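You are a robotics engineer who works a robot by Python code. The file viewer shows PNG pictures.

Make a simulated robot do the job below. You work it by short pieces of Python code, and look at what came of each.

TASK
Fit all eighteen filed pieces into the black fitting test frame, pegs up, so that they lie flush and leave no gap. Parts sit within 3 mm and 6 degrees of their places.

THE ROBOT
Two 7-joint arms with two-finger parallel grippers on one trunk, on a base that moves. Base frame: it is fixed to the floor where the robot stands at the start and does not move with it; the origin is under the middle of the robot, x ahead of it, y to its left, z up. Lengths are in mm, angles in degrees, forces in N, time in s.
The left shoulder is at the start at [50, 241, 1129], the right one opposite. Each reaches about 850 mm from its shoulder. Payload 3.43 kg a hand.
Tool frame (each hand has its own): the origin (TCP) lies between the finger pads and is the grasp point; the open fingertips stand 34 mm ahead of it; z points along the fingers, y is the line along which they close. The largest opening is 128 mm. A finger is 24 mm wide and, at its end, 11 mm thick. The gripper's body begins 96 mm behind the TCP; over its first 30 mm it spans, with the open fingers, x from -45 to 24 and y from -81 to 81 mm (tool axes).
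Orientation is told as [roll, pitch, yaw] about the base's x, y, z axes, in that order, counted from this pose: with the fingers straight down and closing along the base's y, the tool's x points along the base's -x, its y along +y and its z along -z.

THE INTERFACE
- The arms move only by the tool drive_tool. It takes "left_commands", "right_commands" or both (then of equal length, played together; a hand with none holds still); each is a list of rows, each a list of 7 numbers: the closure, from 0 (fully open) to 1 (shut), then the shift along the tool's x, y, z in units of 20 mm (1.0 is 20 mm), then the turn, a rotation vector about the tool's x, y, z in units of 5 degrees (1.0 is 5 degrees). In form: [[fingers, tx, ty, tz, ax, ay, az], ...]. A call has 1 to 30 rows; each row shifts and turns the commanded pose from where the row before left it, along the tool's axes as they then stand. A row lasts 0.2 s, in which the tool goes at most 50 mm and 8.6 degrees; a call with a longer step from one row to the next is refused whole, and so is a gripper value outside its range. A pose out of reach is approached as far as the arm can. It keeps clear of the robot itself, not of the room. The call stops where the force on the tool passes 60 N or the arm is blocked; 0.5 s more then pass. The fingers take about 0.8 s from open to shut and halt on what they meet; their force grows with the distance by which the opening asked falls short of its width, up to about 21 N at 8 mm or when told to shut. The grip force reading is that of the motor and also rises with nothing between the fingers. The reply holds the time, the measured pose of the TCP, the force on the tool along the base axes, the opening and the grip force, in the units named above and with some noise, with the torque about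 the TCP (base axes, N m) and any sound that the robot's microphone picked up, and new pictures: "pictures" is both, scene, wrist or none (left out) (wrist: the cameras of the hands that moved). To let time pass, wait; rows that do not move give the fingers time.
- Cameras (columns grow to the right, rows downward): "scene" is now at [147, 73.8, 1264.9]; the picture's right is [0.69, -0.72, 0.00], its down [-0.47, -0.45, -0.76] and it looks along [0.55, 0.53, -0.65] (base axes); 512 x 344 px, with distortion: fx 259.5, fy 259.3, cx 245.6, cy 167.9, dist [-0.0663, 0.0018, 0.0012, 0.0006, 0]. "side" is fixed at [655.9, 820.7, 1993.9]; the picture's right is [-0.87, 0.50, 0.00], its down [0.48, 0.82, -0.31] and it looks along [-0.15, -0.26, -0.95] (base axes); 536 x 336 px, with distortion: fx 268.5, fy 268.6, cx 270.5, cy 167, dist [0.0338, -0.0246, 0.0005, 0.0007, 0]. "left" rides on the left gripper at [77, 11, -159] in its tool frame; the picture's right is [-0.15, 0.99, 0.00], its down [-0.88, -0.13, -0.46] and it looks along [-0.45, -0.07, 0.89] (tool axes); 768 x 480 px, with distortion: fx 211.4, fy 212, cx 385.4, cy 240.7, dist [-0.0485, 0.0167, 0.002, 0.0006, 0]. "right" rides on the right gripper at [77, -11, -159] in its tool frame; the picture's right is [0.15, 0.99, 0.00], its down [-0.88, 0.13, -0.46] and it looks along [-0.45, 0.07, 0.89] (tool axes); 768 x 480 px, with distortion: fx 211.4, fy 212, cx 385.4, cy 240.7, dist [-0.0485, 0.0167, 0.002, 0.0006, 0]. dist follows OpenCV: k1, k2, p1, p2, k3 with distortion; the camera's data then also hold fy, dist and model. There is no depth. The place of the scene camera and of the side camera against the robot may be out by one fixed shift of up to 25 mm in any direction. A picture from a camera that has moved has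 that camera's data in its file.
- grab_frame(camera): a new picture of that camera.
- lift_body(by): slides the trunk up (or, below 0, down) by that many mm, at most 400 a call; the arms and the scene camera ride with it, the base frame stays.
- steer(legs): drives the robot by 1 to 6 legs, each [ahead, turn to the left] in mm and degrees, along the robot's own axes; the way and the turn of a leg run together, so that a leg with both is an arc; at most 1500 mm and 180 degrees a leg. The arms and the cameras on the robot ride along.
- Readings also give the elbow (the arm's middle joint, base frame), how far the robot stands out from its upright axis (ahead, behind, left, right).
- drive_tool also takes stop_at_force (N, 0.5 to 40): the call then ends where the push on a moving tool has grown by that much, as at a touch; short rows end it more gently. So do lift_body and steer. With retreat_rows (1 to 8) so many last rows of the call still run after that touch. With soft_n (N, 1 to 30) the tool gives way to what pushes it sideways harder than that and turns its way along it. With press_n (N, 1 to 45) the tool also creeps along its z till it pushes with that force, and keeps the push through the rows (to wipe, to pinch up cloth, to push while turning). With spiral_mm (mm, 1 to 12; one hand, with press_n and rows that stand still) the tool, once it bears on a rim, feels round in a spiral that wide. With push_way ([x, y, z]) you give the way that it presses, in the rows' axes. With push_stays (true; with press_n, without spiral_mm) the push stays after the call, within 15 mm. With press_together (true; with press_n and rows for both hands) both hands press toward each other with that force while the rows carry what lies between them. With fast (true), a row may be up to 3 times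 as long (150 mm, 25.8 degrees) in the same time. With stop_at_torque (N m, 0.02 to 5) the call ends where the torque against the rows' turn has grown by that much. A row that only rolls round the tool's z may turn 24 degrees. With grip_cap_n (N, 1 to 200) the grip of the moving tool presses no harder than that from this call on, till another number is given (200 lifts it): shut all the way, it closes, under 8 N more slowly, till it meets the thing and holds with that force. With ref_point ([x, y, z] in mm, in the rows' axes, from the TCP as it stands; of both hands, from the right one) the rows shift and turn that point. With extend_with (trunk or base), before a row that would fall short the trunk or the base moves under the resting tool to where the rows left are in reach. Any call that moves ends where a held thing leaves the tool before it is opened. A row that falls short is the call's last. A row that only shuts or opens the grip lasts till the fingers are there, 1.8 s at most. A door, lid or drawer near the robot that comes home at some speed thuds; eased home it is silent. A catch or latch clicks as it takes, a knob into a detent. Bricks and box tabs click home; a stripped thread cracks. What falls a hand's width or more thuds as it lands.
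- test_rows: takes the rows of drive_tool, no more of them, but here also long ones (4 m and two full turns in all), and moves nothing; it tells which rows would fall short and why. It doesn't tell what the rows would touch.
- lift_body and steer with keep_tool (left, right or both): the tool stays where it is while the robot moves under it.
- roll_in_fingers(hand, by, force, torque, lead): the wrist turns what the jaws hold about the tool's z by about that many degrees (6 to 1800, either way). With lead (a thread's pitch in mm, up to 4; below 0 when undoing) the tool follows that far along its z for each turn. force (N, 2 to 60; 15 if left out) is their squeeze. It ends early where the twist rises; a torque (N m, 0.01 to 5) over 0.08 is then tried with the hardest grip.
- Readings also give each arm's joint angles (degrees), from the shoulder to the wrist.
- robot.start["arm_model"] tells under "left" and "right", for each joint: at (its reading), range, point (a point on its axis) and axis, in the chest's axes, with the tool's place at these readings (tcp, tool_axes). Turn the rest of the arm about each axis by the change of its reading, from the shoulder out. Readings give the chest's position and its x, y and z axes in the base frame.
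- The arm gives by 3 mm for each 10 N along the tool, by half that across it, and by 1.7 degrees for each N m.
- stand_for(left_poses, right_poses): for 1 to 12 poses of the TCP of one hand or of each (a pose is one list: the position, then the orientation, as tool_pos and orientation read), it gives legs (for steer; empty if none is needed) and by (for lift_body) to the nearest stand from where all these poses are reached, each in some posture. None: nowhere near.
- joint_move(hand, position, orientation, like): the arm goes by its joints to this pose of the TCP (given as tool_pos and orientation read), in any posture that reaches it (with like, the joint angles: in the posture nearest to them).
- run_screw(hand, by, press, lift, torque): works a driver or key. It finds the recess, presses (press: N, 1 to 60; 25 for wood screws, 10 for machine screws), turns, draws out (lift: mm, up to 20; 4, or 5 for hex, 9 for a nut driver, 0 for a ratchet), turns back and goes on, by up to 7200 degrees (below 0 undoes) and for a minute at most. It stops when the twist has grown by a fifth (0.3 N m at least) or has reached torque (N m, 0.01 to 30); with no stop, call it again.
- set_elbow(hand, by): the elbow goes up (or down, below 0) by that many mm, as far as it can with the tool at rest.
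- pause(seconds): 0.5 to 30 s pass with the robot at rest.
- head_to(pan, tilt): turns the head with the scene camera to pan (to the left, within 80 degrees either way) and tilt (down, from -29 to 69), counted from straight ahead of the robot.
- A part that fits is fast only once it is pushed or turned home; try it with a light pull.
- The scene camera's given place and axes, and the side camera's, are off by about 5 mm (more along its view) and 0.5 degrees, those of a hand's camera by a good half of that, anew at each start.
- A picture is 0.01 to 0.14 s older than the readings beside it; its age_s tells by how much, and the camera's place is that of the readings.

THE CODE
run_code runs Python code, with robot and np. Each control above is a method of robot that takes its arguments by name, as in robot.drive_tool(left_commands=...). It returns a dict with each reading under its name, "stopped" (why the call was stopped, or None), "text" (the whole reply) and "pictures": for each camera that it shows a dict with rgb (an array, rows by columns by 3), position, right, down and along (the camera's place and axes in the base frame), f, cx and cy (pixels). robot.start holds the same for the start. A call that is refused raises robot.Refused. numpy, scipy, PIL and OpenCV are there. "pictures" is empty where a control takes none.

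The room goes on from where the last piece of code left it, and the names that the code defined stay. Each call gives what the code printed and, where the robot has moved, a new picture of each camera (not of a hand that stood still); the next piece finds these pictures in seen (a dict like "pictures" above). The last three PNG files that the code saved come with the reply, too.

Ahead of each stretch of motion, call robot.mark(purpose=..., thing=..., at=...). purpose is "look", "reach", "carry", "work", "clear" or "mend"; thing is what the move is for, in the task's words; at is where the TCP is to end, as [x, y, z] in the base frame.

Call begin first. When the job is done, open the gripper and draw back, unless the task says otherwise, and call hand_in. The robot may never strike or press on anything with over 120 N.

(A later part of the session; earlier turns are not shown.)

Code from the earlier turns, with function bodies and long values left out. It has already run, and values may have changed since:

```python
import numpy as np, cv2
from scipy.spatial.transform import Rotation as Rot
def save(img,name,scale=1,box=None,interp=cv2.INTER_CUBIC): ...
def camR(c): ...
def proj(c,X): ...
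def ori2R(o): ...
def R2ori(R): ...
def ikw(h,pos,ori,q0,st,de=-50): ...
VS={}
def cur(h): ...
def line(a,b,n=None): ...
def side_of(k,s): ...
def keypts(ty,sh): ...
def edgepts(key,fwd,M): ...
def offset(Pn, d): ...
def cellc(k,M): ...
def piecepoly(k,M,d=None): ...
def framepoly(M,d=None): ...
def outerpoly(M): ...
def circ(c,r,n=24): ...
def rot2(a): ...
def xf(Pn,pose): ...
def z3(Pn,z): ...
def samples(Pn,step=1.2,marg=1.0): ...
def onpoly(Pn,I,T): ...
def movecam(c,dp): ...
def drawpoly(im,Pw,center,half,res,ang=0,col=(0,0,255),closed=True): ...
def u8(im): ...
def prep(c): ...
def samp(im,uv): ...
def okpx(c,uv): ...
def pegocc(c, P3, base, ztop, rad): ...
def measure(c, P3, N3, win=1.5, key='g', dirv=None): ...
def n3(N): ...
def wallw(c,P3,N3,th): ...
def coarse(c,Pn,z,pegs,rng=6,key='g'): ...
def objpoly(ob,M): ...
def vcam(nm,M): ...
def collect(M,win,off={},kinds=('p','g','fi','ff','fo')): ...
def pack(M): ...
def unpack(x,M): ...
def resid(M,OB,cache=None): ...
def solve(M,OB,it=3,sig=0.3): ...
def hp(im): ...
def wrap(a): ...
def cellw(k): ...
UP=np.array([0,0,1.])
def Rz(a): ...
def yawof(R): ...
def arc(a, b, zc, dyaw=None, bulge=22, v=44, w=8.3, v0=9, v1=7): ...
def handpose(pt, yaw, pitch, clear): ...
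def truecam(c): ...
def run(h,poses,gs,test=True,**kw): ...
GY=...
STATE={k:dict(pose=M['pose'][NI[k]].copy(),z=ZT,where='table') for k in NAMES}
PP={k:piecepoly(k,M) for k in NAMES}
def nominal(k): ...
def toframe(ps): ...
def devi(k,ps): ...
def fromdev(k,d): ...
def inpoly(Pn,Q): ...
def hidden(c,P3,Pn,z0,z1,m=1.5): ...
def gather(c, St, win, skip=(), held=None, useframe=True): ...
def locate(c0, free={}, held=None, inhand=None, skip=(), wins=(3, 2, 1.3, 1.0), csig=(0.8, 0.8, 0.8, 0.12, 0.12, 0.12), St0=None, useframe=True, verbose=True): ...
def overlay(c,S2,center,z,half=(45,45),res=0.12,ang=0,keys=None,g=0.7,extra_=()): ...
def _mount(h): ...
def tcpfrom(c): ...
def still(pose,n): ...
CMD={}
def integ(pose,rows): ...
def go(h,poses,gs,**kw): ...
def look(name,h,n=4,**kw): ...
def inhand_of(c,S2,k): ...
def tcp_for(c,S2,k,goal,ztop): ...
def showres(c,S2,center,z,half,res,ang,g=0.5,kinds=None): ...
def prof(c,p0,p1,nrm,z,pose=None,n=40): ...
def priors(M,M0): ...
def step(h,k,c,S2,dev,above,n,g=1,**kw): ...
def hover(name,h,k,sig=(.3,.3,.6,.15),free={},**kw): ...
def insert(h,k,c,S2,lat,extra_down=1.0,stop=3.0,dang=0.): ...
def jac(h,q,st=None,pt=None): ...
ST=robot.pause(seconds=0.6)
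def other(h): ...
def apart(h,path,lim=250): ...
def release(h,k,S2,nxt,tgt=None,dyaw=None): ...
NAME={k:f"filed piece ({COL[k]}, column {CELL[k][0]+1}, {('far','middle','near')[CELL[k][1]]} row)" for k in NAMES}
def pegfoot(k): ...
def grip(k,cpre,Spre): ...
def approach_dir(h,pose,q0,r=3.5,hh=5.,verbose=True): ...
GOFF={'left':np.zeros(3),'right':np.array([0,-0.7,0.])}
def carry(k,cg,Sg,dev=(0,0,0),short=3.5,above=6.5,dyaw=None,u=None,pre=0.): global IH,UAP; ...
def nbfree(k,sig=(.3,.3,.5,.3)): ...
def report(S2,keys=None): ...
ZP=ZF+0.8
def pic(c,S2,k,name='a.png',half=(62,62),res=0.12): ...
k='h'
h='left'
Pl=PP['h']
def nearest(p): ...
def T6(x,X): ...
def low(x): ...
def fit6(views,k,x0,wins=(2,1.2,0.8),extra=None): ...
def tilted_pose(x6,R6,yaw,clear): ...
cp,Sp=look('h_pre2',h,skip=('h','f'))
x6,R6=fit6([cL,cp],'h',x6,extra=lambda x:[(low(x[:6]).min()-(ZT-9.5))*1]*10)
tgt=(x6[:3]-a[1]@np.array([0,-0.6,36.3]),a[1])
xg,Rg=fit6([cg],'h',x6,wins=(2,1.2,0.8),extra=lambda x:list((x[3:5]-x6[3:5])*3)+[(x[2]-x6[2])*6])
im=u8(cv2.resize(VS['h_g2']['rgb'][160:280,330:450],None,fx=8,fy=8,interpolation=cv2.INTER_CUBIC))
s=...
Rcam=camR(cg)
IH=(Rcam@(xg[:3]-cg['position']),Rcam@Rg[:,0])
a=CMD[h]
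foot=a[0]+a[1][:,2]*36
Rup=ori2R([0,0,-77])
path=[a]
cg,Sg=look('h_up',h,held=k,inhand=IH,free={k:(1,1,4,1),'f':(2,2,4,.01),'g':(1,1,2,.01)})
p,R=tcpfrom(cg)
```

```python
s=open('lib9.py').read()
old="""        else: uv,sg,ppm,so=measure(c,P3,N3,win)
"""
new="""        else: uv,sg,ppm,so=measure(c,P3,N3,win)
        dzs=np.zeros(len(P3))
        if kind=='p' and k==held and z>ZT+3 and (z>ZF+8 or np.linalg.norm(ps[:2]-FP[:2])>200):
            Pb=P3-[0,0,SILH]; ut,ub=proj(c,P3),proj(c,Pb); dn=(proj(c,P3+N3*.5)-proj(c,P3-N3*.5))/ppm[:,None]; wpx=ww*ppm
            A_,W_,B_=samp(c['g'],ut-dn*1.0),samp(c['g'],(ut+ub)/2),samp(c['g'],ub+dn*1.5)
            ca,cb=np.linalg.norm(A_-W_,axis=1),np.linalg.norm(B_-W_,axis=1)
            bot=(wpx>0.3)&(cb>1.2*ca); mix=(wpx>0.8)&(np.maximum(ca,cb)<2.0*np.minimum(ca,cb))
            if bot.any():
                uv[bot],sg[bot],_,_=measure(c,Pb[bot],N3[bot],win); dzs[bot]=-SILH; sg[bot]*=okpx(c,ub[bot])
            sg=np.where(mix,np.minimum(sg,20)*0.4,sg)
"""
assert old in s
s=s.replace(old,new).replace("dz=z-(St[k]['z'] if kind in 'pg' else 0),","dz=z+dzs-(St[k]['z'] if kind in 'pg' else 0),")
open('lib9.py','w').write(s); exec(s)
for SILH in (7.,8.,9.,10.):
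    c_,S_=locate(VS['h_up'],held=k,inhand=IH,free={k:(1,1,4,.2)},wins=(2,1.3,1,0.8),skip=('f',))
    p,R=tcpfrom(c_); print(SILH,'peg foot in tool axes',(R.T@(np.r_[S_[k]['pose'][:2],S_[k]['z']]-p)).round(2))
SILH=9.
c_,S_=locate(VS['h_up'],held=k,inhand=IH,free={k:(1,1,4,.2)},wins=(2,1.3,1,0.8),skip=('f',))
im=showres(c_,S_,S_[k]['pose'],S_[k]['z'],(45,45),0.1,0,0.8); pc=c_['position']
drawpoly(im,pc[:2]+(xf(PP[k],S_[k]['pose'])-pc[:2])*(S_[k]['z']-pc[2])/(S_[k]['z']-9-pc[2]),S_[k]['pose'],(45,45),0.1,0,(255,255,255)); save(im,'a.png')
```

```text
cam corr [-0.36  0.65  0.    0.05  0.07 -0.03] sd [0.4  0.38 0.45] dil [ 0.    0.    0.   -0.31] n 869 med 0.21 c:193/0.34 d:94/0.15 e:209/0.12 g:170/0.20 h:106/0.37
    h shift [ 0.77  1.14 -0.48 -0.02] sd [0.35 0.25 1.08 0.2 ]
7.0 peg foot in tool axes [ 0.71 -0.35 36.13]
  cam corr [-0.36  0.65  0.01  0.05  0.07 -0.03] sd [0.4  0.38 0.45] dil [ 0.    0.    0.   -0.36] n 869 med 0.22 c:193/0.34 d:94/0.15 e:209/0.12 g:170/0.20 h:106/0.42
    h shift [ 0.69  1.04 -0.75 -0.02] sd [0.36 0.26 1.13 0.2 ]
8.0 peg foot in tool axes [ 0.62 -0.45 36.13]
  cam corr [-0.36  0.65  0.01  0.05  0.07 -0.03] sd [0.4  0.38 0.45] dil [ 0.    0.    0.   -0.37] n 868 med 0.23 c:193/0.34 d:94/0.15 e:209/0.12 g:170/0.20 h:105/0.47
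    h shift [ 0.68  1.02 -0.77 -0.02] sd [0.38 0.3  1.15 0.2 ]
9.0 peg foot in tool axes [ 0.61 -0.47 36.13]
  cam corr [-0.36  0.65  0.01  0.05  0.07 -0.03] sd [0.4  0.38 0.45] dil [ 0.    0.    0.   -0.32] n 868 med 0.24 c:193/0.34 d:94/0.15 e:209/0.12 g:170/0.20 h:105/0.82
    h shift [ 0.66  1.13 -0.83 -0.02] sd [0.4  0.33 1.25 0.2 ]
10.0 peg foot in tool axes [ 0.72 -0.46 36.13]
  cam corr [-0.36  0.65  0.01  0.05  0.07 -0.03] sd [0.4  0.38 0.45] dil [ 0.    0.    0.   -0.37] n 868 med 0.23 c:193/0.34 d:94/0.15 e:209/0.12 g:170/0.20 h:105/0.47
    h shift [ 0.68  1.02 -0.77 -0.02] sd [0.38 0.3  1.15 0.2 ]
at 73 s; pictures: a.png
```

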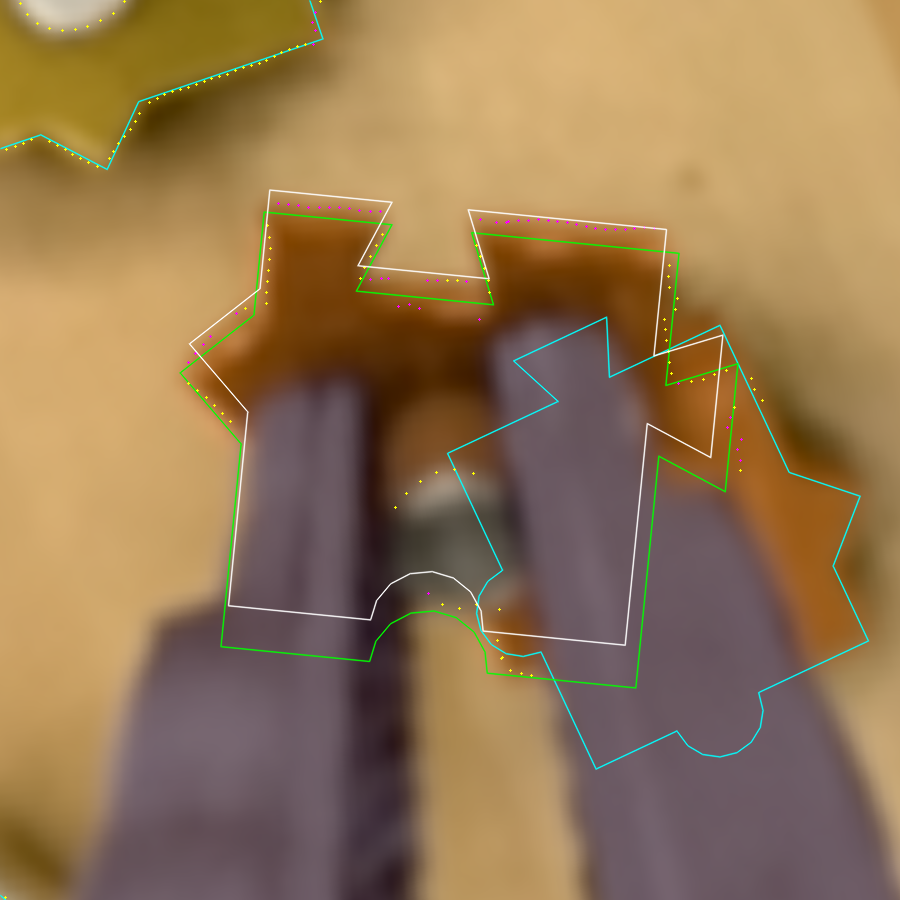

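```python
SILH=7.
STATE['f']['pose']=0.5*(STATE['f']['pose']+Sg['f']['pose'])
cg,Sg=locate(VS['h_up'],held=k,inhand=IH,free={k:(.5,.5,2,.2)},wins=(2,1.3,1,0.8),skip=('f',))
carry(k,cg,Sg,dev=(-0.3,0,0),short=4)
ch,Sh=hover(k+'_h1',h,k,sig=(.6,.6,4,.2),free=nbfree(k,(.5,.5,.6,.2)),wins=(3,2,1.3,1.0,0.8)); report(Sh)
p,R=tcpfrom(ch); print('peg foot in tool axes',(R.T@(np.r_[Sh[k]['pose'][:2],Sh[k]['z']]-p)).round(2))
pic(ch,Sh,k,res=0.1)
```

```text
cam corr [-0.36  0.65  0.01  0.05  0.07 -0.03] sd [0.4  0.38 0.45] dil [ 0.    0.    0.   -0.39] n 868 med 0.23 c:193/0.34 d:94/0.15 e:209/0.12 g:170/0.20 h:105/0.44
    h shift [ 0.49  0.75 -1.1  -0.05] sd [0.3  0.27 0.96 0.2 ]
  approach [-0.77  0.64] frame axes [-0.97 -0.24] q [  77.   22.  -81.  118.   81. -100.  -48.] dq [-0.55  0.65 -0.47  0.68 -0.67  0.4 ] margin [15.   2.2 12.9  2.  29.6 12. ] dz [-0.1   0.02 -0.1  -0.01 -0.14  0.09]
[left 15 rows] t=76.6 pos=[354.5 547.9 952.9] err=[-2.7 -1.8  1.3] rerr=[-0.34  0.08 -0.18] F=[-0.2, -1.2, -2.3] open=12.0 grip=20.9 q=[78.2, 21.8, -82.1, 117.9, 82.0, -98.1, -47.6] chest=[48.9, 409.8, 1205.2] []
  cam corr [ 0.09  1.04  0.6   0.05 -0.11 -0.08] sd [0.17 0.19 0.07] dil [-0.   -0.17 -0.05  0.29  0.22  0.22] n 2401 med 0.22 a:149/0.21 b:191/0.20 c:197/0.32 h:100/0.26 i:109/0.22 k:44/0.27 l:104/0.33 m:140/0.09 fi:559/0.58 ff:323/0.14 fo:358/0.09
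    h shift [-0.06 -0.06  2.03  0.03] sd [0.21 0.22 0.67 0.2 ]
    i shift [ 0.49  0.18 -0.06 -0.01] sd [0.18 0.15 0.38 0.2 ]
    m shift [-0.24 -0.27 -0.33  0.01] sd [0.12 0.11 0.23 0.2 ]
  tcp by camera [356.43 548.98 952.57] [   0.08    0.01 -124.9 ] minus reading [ 1.93  1.08 -0.33] minus cmd [-0.76 -0.72  0.95] [-0.29 -0.05 -0.28]
  == h dev [ 3.89 -0.24  1.74] above rim 7.47
  placed: i[-0.7, 0.25, 0.02]z+0.79 m[-0.06, -0.11, -0.33]z+0.81
peg foot in tool axes [ 0.31 -0.73 36.13]
at 77 s; pictures: scene, left, side, a.png
```

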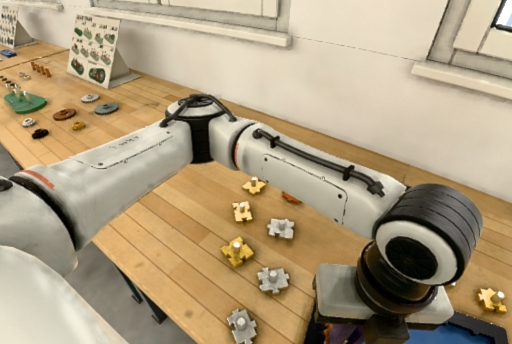

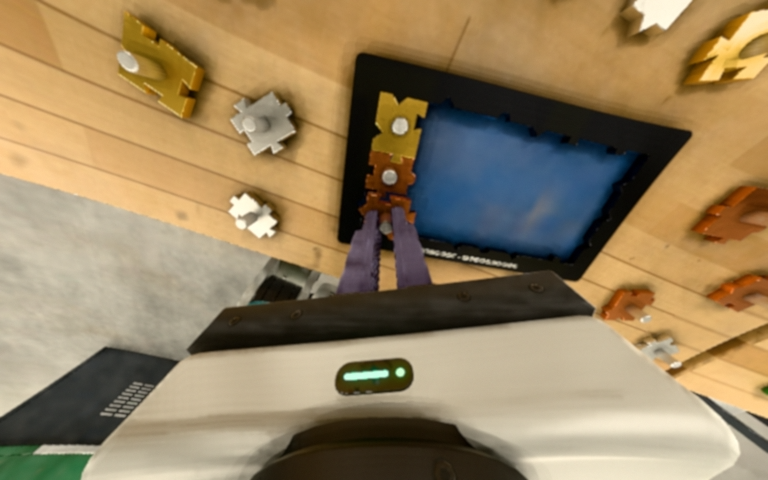

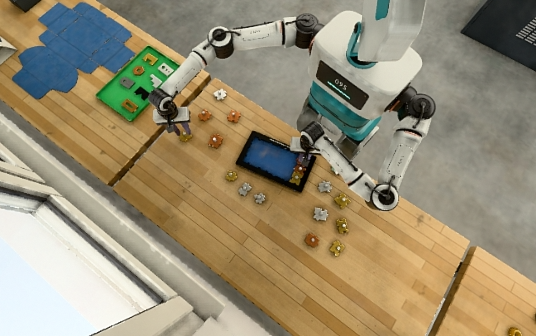

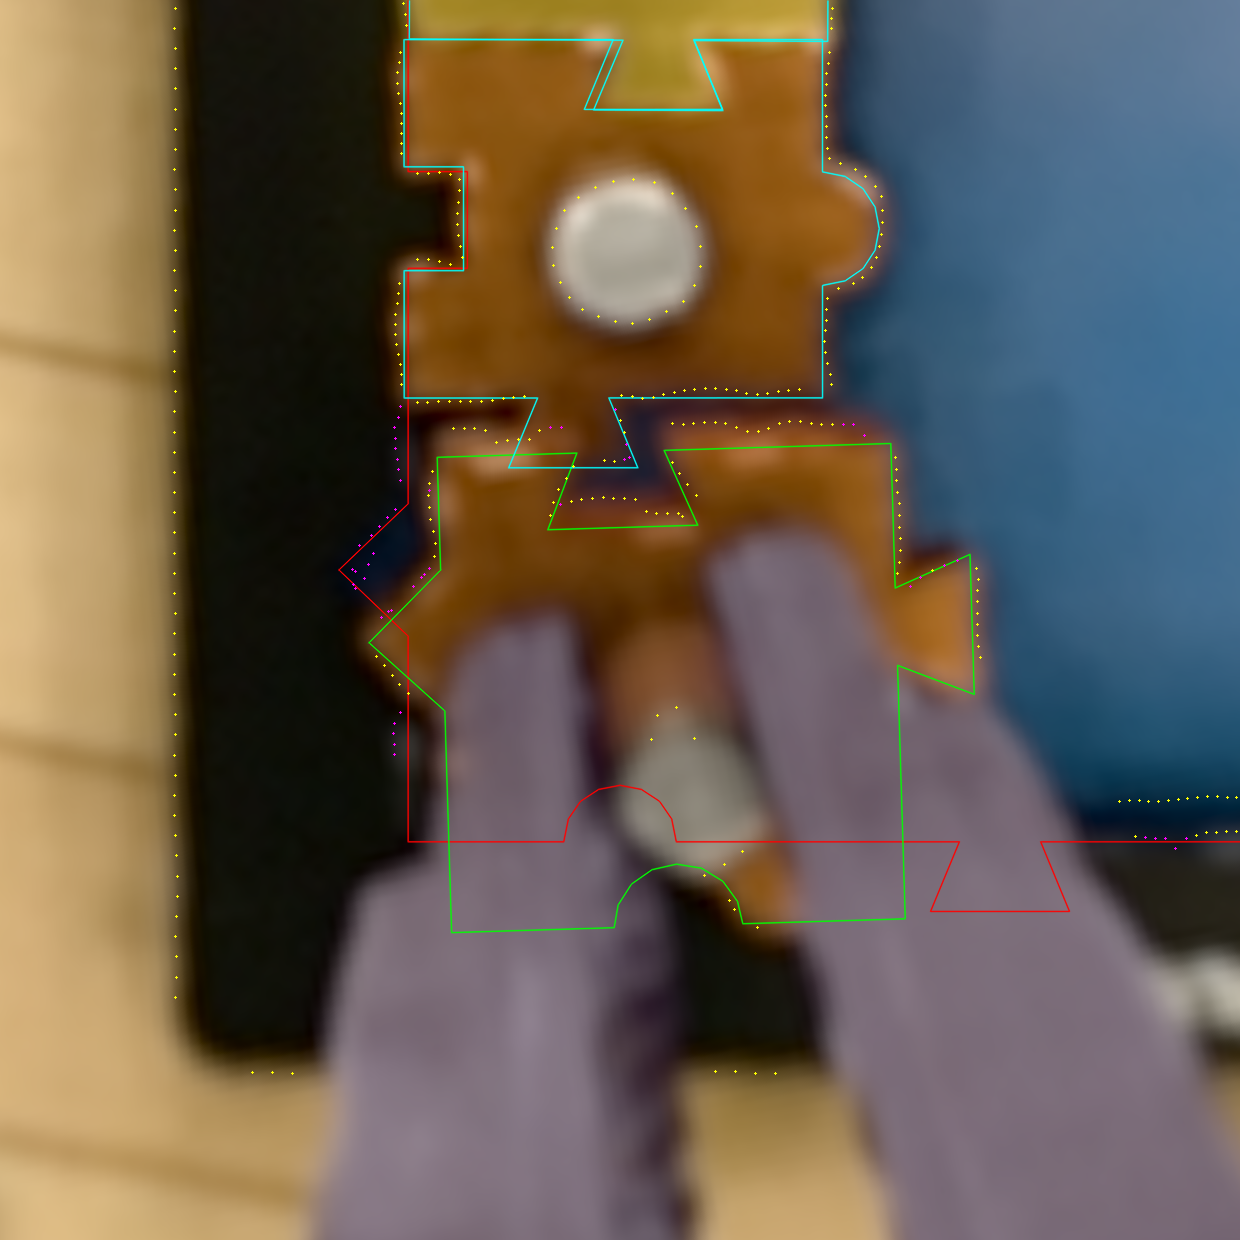

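```python
def keep(S2,k,al=0.6):
    for j in nbfree(k): STATE[j]['pose']=STATE[j]['pose']+al*(S2[j]['pose']-STATE[j]['pose'])
keep(Sh,k); IH=inhand_of(ch,Sh,k)
step(h,k,ch,Sh,(-0.3,0.1,0),2.2,3)
ch,Sh=hover(k+'_h2',h,k,sig=(.3,.3,1,.15),free=nbfree(k,(.2,.2,.3,.1)),wins=(2,1.3,1.0,0.8)); report(Sh)
pic(ch,Sh,k,res=0.1)
```

```text
move (frame axes) [-4.2   0.32] -5.27
[left 3 rows] t=77.4 pos=[353.7 552.2 947.7] err=[-0.5 -0.4  0.4] rerr=[-0.02 -0.01  0.45] F=[-0.6, 1.3, -2.0] open=12.0 grip=21.0 q=[77.7, 22.6, -82.6, 118.6, 81.3, -97.6, -49.2] chest=[48.9, 409.8, 1205.2] []
  cam corr [ 0.37 -0.18 -0.27  0.07 -0.16 -0.05] sd [0.17 0.18 0.07] dil [-0.   -0.39 -0.02  0.26  0.22  0.17] n 2305 med 0.21 a:148/0.17 b:191/0.24 c:197/0.34 h:98/0.24 i:72/0.14 k:28/0.41 l:84/0.31 m:140/0.12 fi:541/0.53 ff:324/0.13 fo:355/0.08
    h shift [-0.08 -0.14  0.05  0.03] sd [0.17 0.18 0.55 0.15]
    i shift [ 0.04 -0.03 -0.07  0.  ] sd [0.14 0.13 0.25 0.1 ]
    m shift [-0.06 -0.08 -0.05  0.  ] sd [0.1  0.1  0.19 0.1 ]
  tcp by camera [354.73 551.87 948.1 ] [   0.15    0.08 -126.16] minus reading [ 1.03 -0.33  0.4 ] minus cmd [-0.03 -1.24  1.51] [-0.21 -0.13  0.28]
  == h dev [0.66 0.01 0.54] above rim 3.04
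  placed: i[-0.72, 0.06, -0.03]z+0.80 m[-0.06, -0.07, -0.25]z+0.80
at 77 s; pictures: scene, left, side, a.png
```

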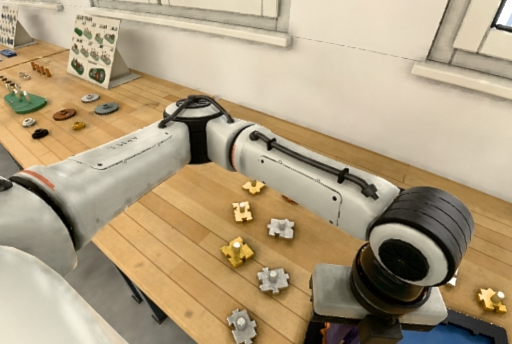

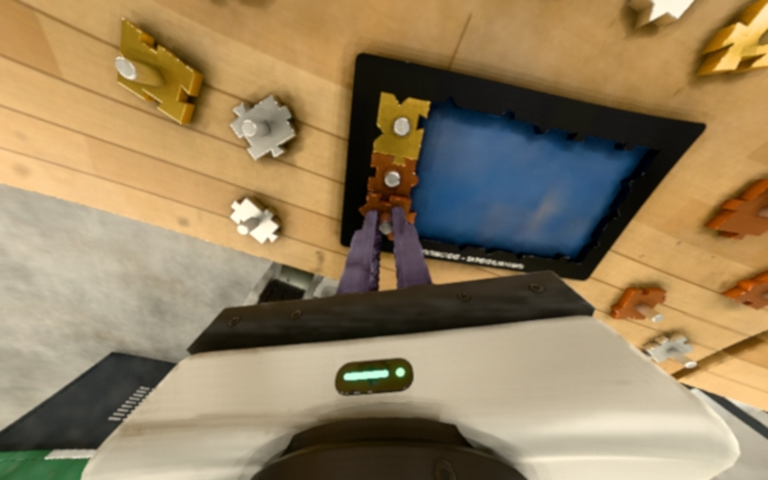

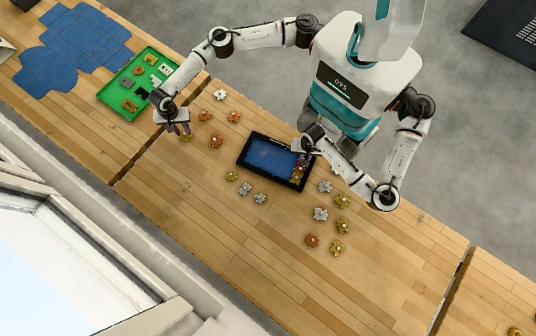

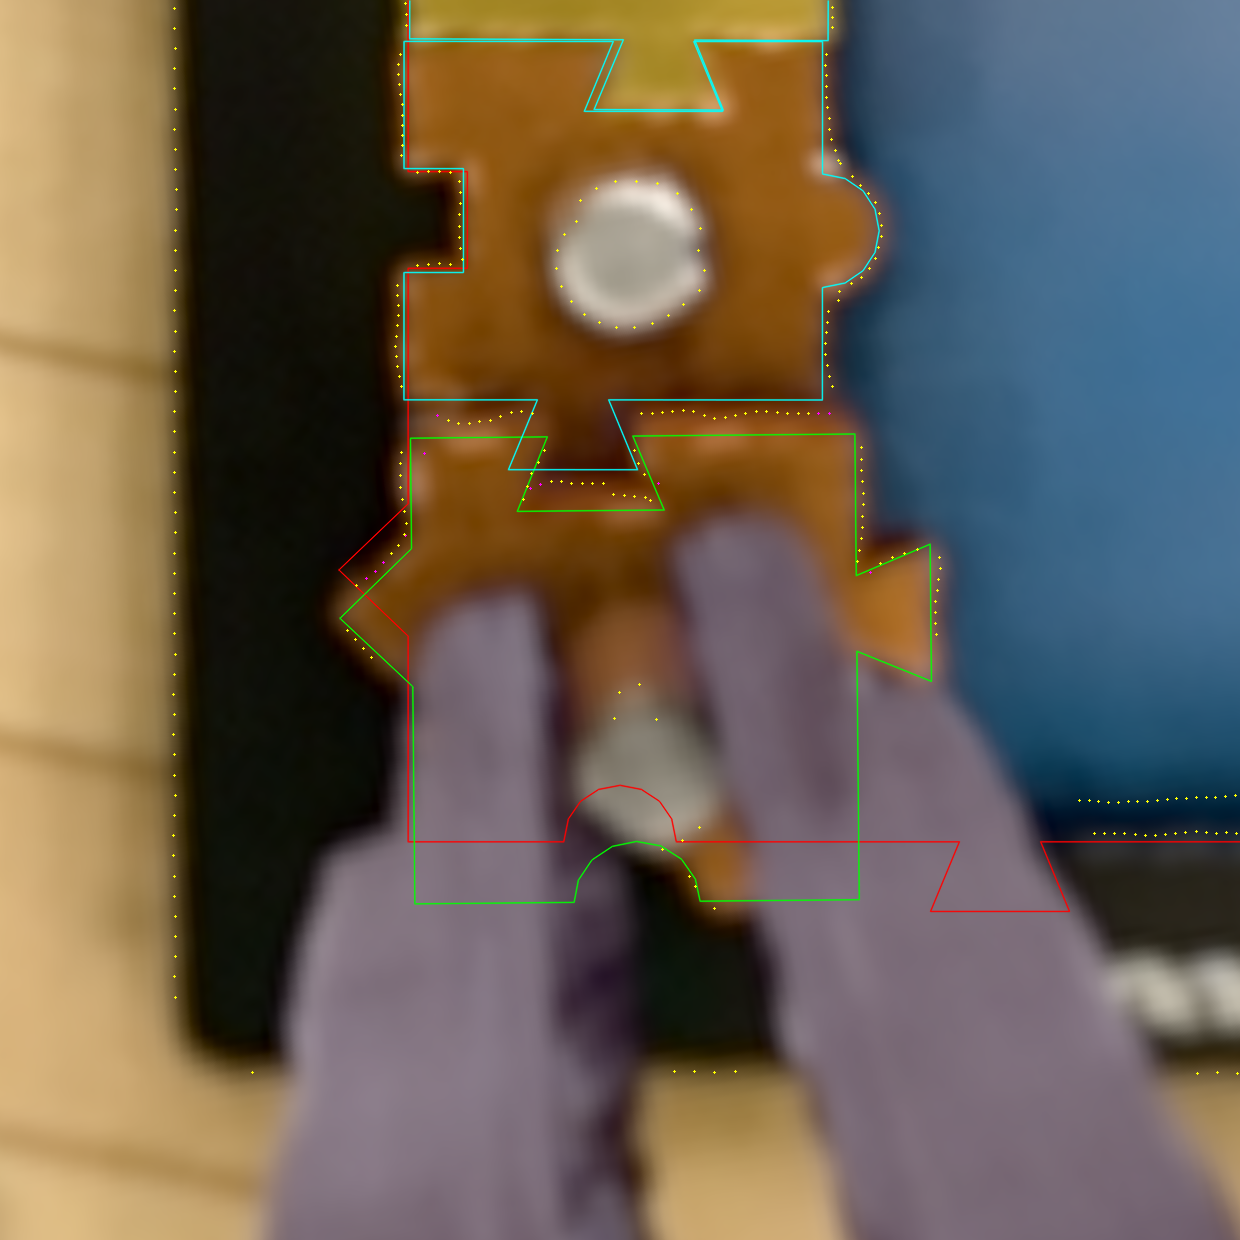

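```python
keep(Sh,k); IH=inhand_of(ch,Sh,k)
insert(h,k,ch,Sh,(-1.15,0.05),extra_down=0.3,dang=-0.6); print(ST['left_ft_torque'])
ch,Sh=hover(k+'_h3',h,k,sig=(.3,.3,1,.15),free=nbfree(k,(.3,.3,.5,.1)),wins=(2,1.3,1.0,0.8)); report(Sh)
pic(ch,Sh,k)
```

```text
STOPPED stopped in row 5 (left hand): the force on the tool changed by as much as was asked; the commanded pose now lies on the row's line, as far along as the tool got
[left 11 rows] t=78.8 pos=[353.3 552.9 943.2] err=[-0.8  0.1  8.4] rerr=[-0.05  0.23 -0.24] F=[1.0, -0.7, -1.0] open=12.0 grip=21.0 q=[77.4, 22.9, -82.9, 118.7, 80.8, -97.3, -50.1] chest=[48.9, 409.7, 1205.2] ["stopped in row 5 (left hand): the force on the tool changed by as much as was asked; the commanded pose now lies on the row's line, as far along as the tool got"]
[-0.04, 0.02, 0.02]
  cam corr [ 0.64  0.72 -0.07  0.11  0.01 -0.04] sd [0.17 0.18 0.07] dil [-0.01 -0.37 -0.07  0.2   0.26  0.18] n 2267 med 0.21 a:148/0.18 b:190/0.20 c:197/0.34 h:99/0.29 i:71/0.10 k:16/0.61 l:51/0.34 m:140/0.12 fi:543/0.51 ff:330/0.14 fo:353/0.09
    h shift [-0.14 -0.19 -0.06  0.03] sd [0.17 0.18 0.52 0.15]
    i shift [ 0.12 -0.03 -0.05  0.  ] sd [0.17 0.14 0.34 0.1 ]
    m shift [-0.09 -0.03 -0.02  0.  ] sd [0.11 0.1  0.22 0.1 ]
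  tcp by camera [353.73 553.32 944.4 ] [   0.06    0.09 -127.07] minus reading [0.43 0.42 1.2 ] minus cmd [-0.35 -0.47 10.76] [-0.09 -0.04 -0.1 ]
  == h dev [-1.09 -0.15 -0.44] above rim -0.64
  placed: i[-0.65, 0.14, -0.05]z+0.80 m[-0.1, -0.12, -0.25]z+0.80
at 79 s; pictures: scene, left, side, a.png
```

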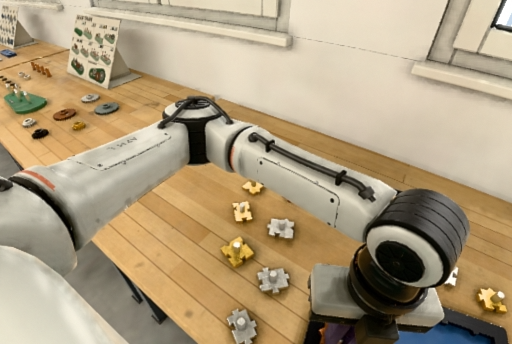

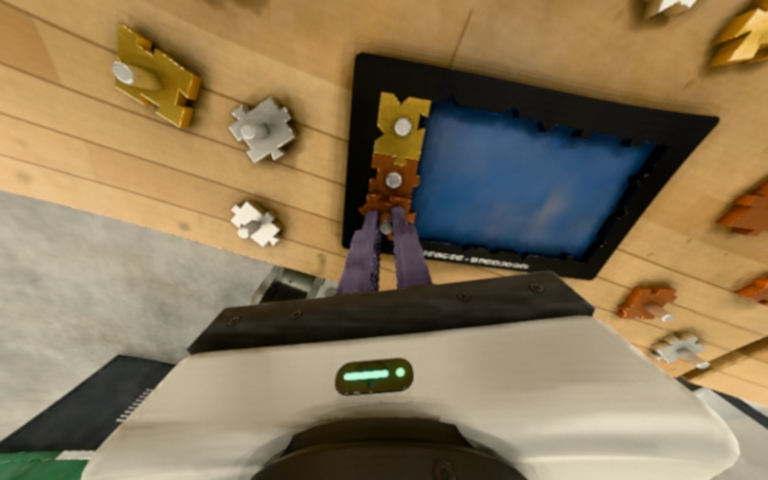

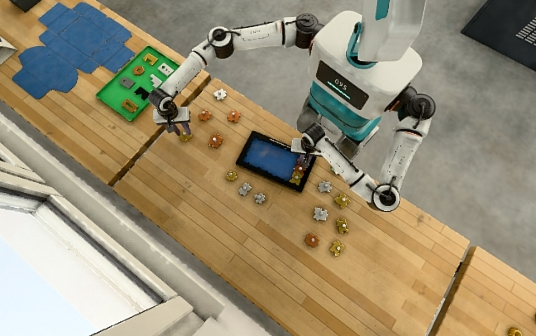

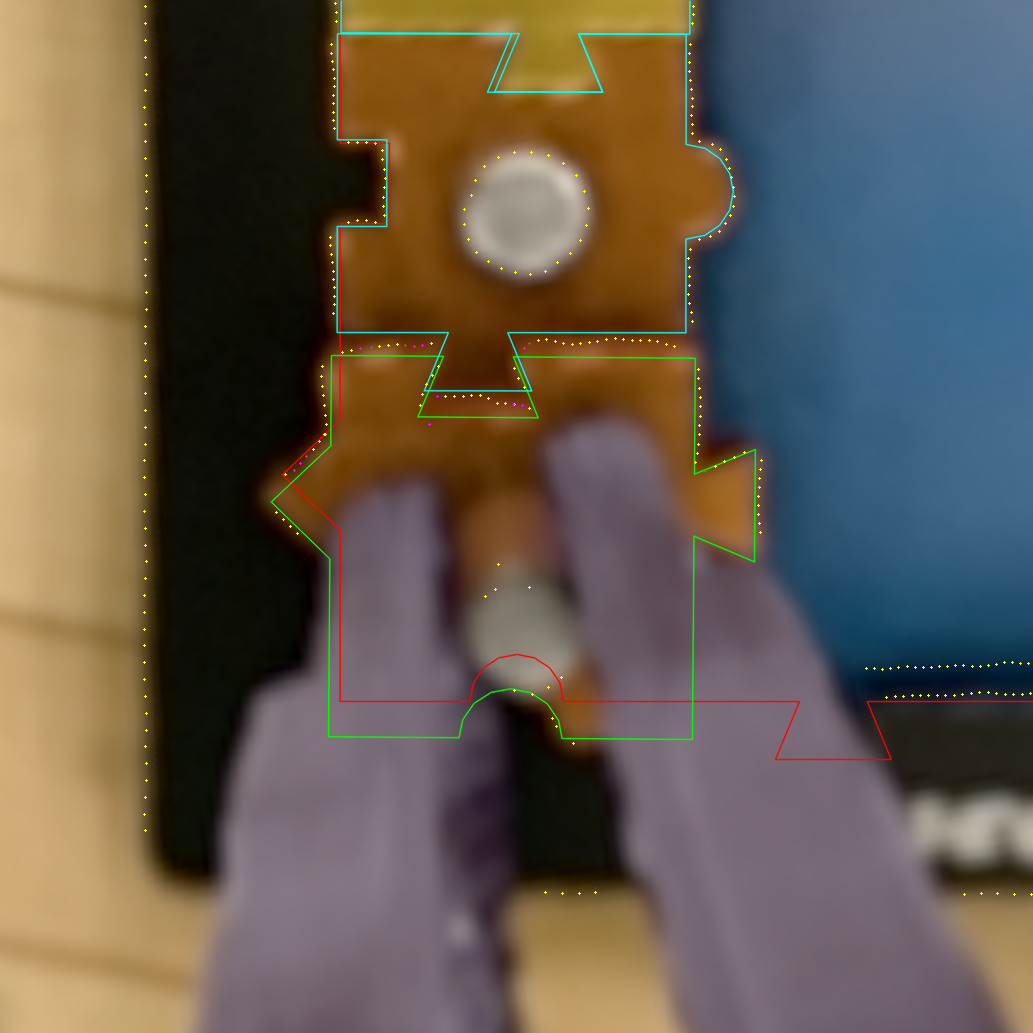

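```python
insert(h,k,ch,Sh,(0.75,0.0),extra_down=0.3,dang=0.2,stop=5); print(ST['left_ft_torque'])
ch,Sh=hover(k+'_h4',h,k,sig=(.4,.4,1,.15),free=nbfree(k,(.3,.3,.5,.1)),wins=(2,1.3,1.0,0.8)); report(Sh)
pic(ch,Sh,k)
```

```text
STOPPED stopped in row 5 (left hand): the force on the tool changed by as much as was asked; the commanded pose now lies on the row's line, as far along as the tool got
[left 8 rows] t=80.3 pos=[353.5 551.6 943.5] err=[-0.7 -1.1  8.8] rerr=[-0.12  0.16 -0.13] F=[-0.6, -1.6, -2.5] open=12.0 grip=20.5 q=[77.3, 22.8, -83.0, 118.7, 80.7, -97.3, -50.1] chest=[49.7, 409.5, 1205.9] ["stopped in row 5 (left hand): the force on the tool changed by as much as was asked; the commanded pose now lies on the row's line, as far along as the tool got"]
[-0.03, -0.01, 0.01]
  cam corr [ 0.79  0.66  1.47  0.02 -0.15 -0.14] sd [0.17 0.18 0.07] dil [-0.02 -0.41 -0.06  0.24  0.27  0.19] n 2249 med 0.2 a:148/0.14 b:190/0.21 c:196/0.35 h:99/0.45 i:70/0.11 k:12/0.56 l:49/0.25 m:140/0.11 fi:538/0.50 ff:329/0.12 fo:351/0.09
    h shift [-0.12 -0.06  0.03  0.02] sd [0.22 0.22 0.56 0.15]
    i shift [ 0.11 -0.02 -0.02  0.  ] sd [0.17 0.15 0.35 0.1 ]
    m shift [-0.08 -0.08 -0.02  0.  ] sd [0.11 0.1  0.22 0.1 ]
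  tcp by camera [354.02 552.82 943.08] [   0.14    0.06 -127.05] minus reading [ 0.52  1.22 -0.42] minus cmd [-0.16  0.1   8.34] [-0.08 -0.04 -0.18]
  == h dev [-0.55 -0.13 -0.33] above rim -1.97
  placed: i[-0.66, 0.14, -0.02]z+0.80 m[-0.05, -0.14, -0.25]z+0.80
at 80 s; pictures: scene, side, a.png
```

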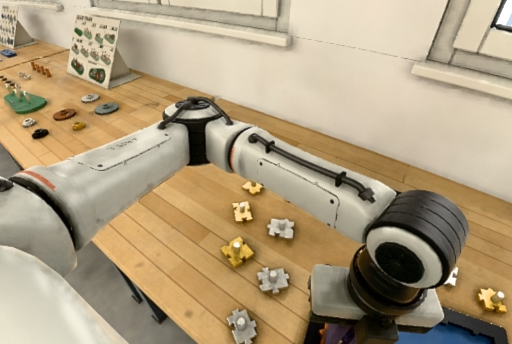

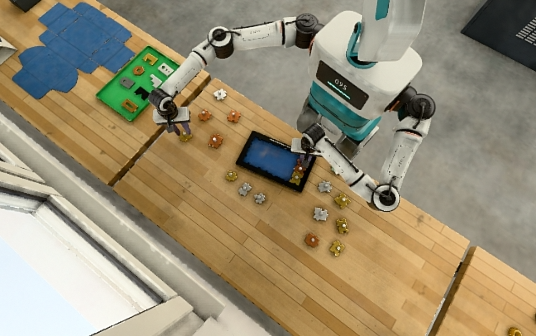

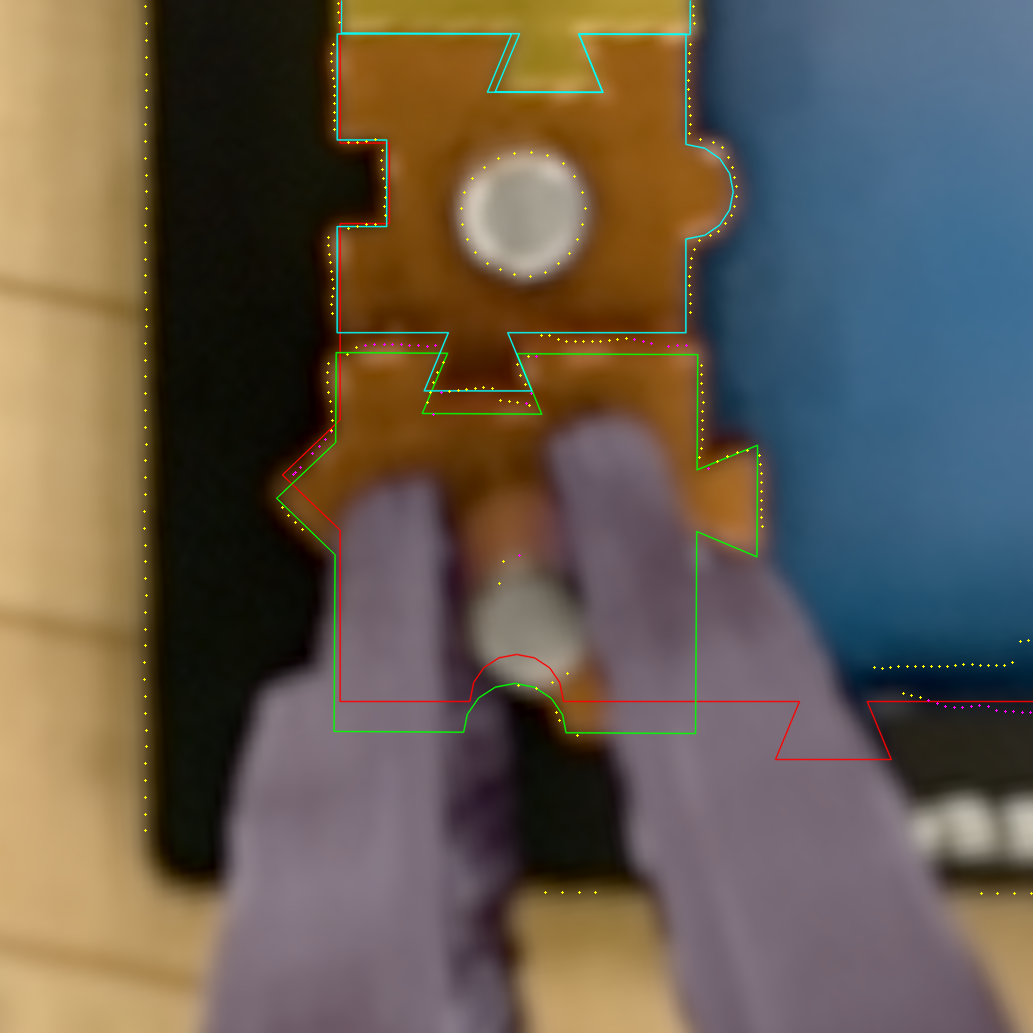

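```python
def feel(h,n=9,sp=1.5):
    a=cur(h); kw={}
    if a[1][2,2]>-0.999: kw['push_way']=(a[1].T@-UP).tolist()
    return go(h,[a,a,a],1,test=False,press_n=n,spiral_mm=sp,**kw)
feel(h); print(ST['left_ft_torque'])
ch,Sh=hover(k+'_h5',h,k,sig=(.5,.5,1.5,.3),free=nbfree(k,(.3,.3,.5,.1)),wins=(2,1.3,1.0,0.8)); report(Sh)
pic(ch,Sh,k)
```

```text
[left 2 rows] t=98.0 pos=[352.5 552.  933. ] err=[ -1.    0.4 -10.5] rerr=[ 0.32 -0.24  1.1 ] F=[-0.7, 0.3, 4.9] open=12.0 grip=20.9 q=[75.7, 22.6, -83.5, 118.3, 78.6, -97.3, -49.3] chest=[49.2, 409.6, 1205.9] ['the left tool went since the first touch: [0.4, -0.1, -2.2]']
[0.01, 0.07, -0.06]
  cam corr [ 0.27  0.58 -0.51 -0.03 -0.13 -0.25] sd [0.19 0.17 0.06] dil [ 0.06 -0.1  -0.06  0.55  0.29  0.18] n 2177 med 0.25 a:148/0.12 b:190/0.27 c:196/0.39 h:102/0.63 i:121/0.28 k:8/0.60 l:15/0.42 m:140/0.14 fi:502/0.55 ff:303/0.13 fo:325/0.09
    h shift [-0.14 -0.5  -0.07  0.12] sd [0.27 0.28 0.77 0.29]
    i shift [ 0.22 -0.44 -0.19  0.01] sd [0.16 0.14 0.33 0.1 ]
    m shift [-0.05  0.02  0.08  0.  ] sd [0.11 0.1  0.21 0.1 ]
  tcp by camera [354.6 553.  932.9] [   0.07    0.51 -126.13] minus reading [ 2.1  1.  -0.1] minus cmd [  0.58   0.18 -10.17] [ 0.4  -0.22  0.92]
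  == h dev [-0.14  0.41  0.5 ] above rim -12.04
  placed: i[-0.25, -0.02, -0.18]z+0.81 m[-0.12, -0.05, -0.14]z+0.80
at 98 s; pictures: scene, left, side, a.png
```

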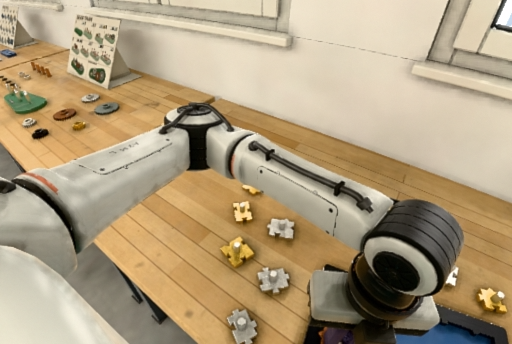

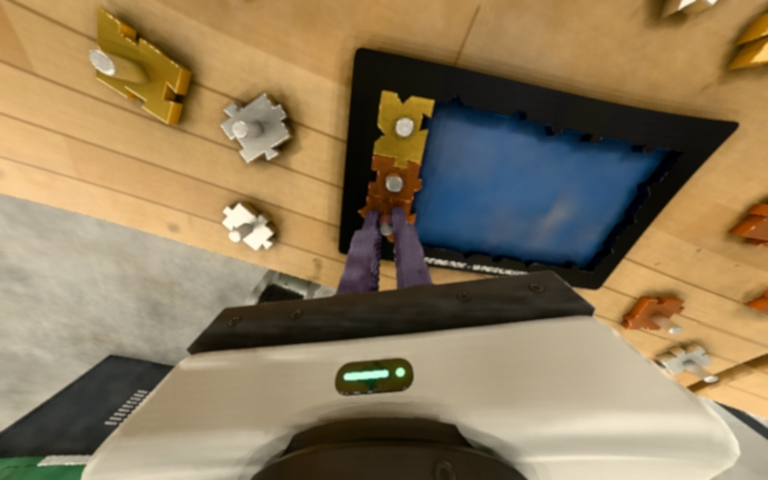

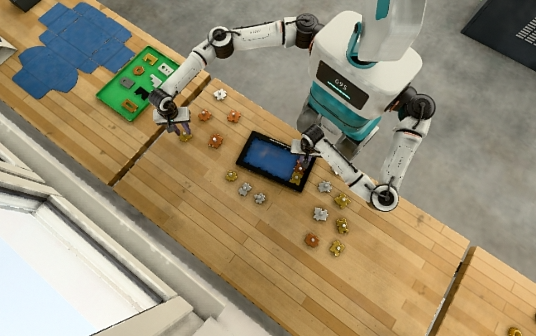

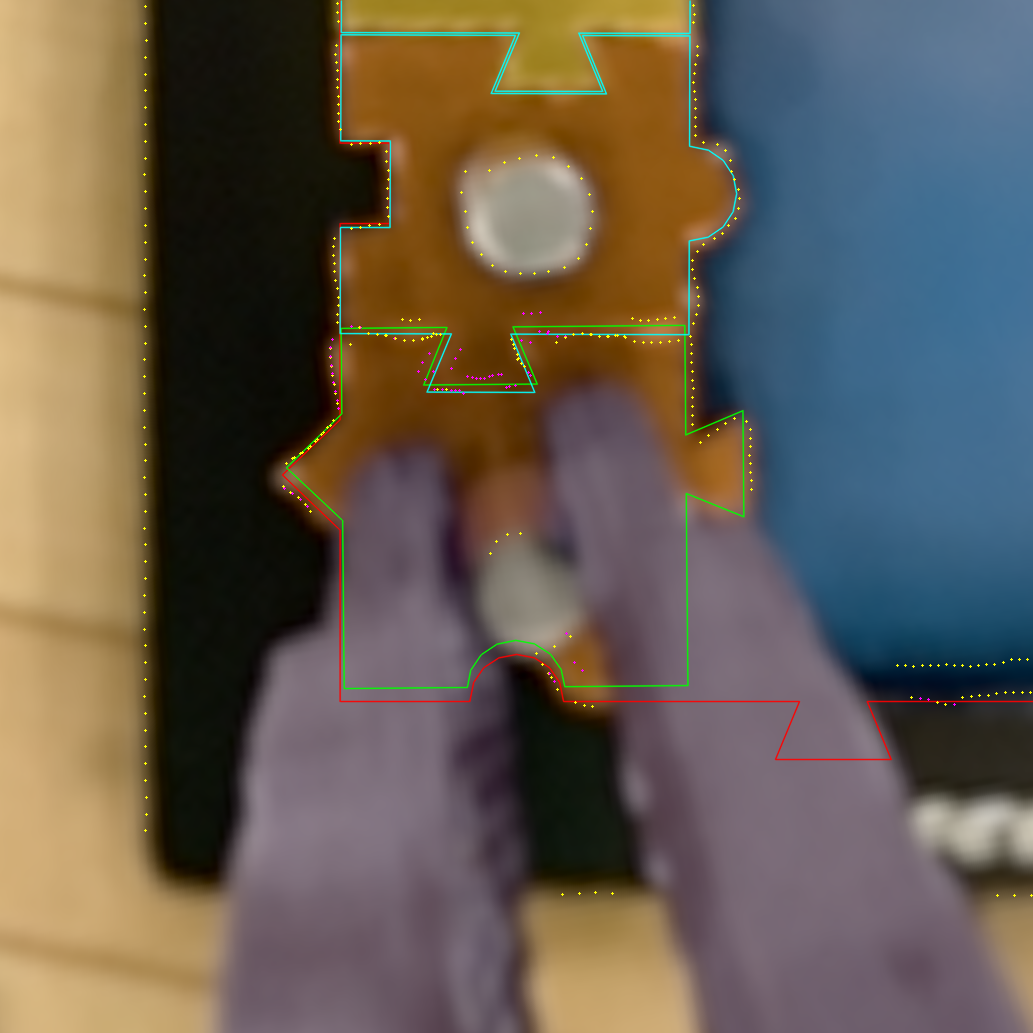

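```python
keep(Sh,k); Sh['h']['pose']=fromdev('h',np.array([0,-0.2,0.3]))
GY['a']=(-40,11)
tp=handpose(pegfoot('a'),*GY['a'],2.5); print(ikw('left',tp[0],R2ori(tp[1]),ST['left_joint angles'],ST))
s=open('lib13.py').read().replace("GY[k][1],4)","GY[k][1],2.7)"); open('lib13.py','w').write(s); exec(s)
GOFF['left']=np.array([0,0.6,0.])
release('left','h',Sh,'a')
k='a'
cp,Sp=look(k+'_pre',h,free={k:(1,1,2,.01),'h':(.5,.5,1,.5),'i':(.5,.5,1,.2)}); report(Sp)
p,R=tcpfrom(cp); print('peg foot in tool axes',(R.T@(np.r_[Sp[k]['pose'][:2],Sp[k]['z']]-p)).round(2))
```

```text
(array([  67.05,   39.6 ,  -78.23,  136.77,   82.4 , -109.2 ,   38.19]), np.float64(0.004335961574133576))
[left 1 rows] t=99.2 pos=[352.4 552.1 933.1] err=[-2.2 -0.9  0.2] rerr=[0.01 0.2  0.33] F=[-0.8, 0.3, 0.1] open=22.3 grip=0.1 q=[75.7, 22.6, -83.4, 118.4, 78.6, -97.3, -49.1] chest=[49.6, 409.5, 1206.0] []
[left 14 rows] t=102.4 pos=[246.4 645.4 944.7] err=[ 1.6  0.6 -4.2] rerr=[-0.5   0.17 -0.71] F=[0.5, -0.1, -0.7] open=34.3 grip=0.2 q=[80.8, 40.7, -89.3, 136.9, 88.4, -99.9, 38.4] chest=[49.3, 410.0, 1211.8] []
  cam corr [ 0.31  0.86  0.27  0.08 -0.07  0.02] sd [0.26 0.22 0.3 ] dil [0.   0.   0.   0.21 0.   0.  ] n 1241 med 0.18 a:115/0.11 b:194/0.11 c:206/0.22 d:173/0.11 e:187/0.20 f:97/0.53 g:127/0.17
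    a shift [-0.16  0.15  0.11  0.  ] sd [0.2  0.23 0.52 0.01]
    h shift [0. 0. 0. 0.] sd [0.5 0.5 1.  0.5]
    i shift [0. 0. 0. 0.] sd [0.5 0.5 1.  0.2]
  tcp by camera [245.56 646.06 945.27] [ -0.27  10.98 -40.77] minus reading [-0.84  0.66  0.57] minus cmd [ 0.8   1.24 -3.68] [-0.22  0.16 -0.72]
  placed: h[0.0, -0.2, 0.3]z+0.80 i[-0.44, 0.01, -0.11]z+0.80 m[-0.1, -0.04, -0.18]z+0.80
peg foot in tool axes [-5.77 -1.25 53.88]
at 102 s; pictures: scene, left, side
```

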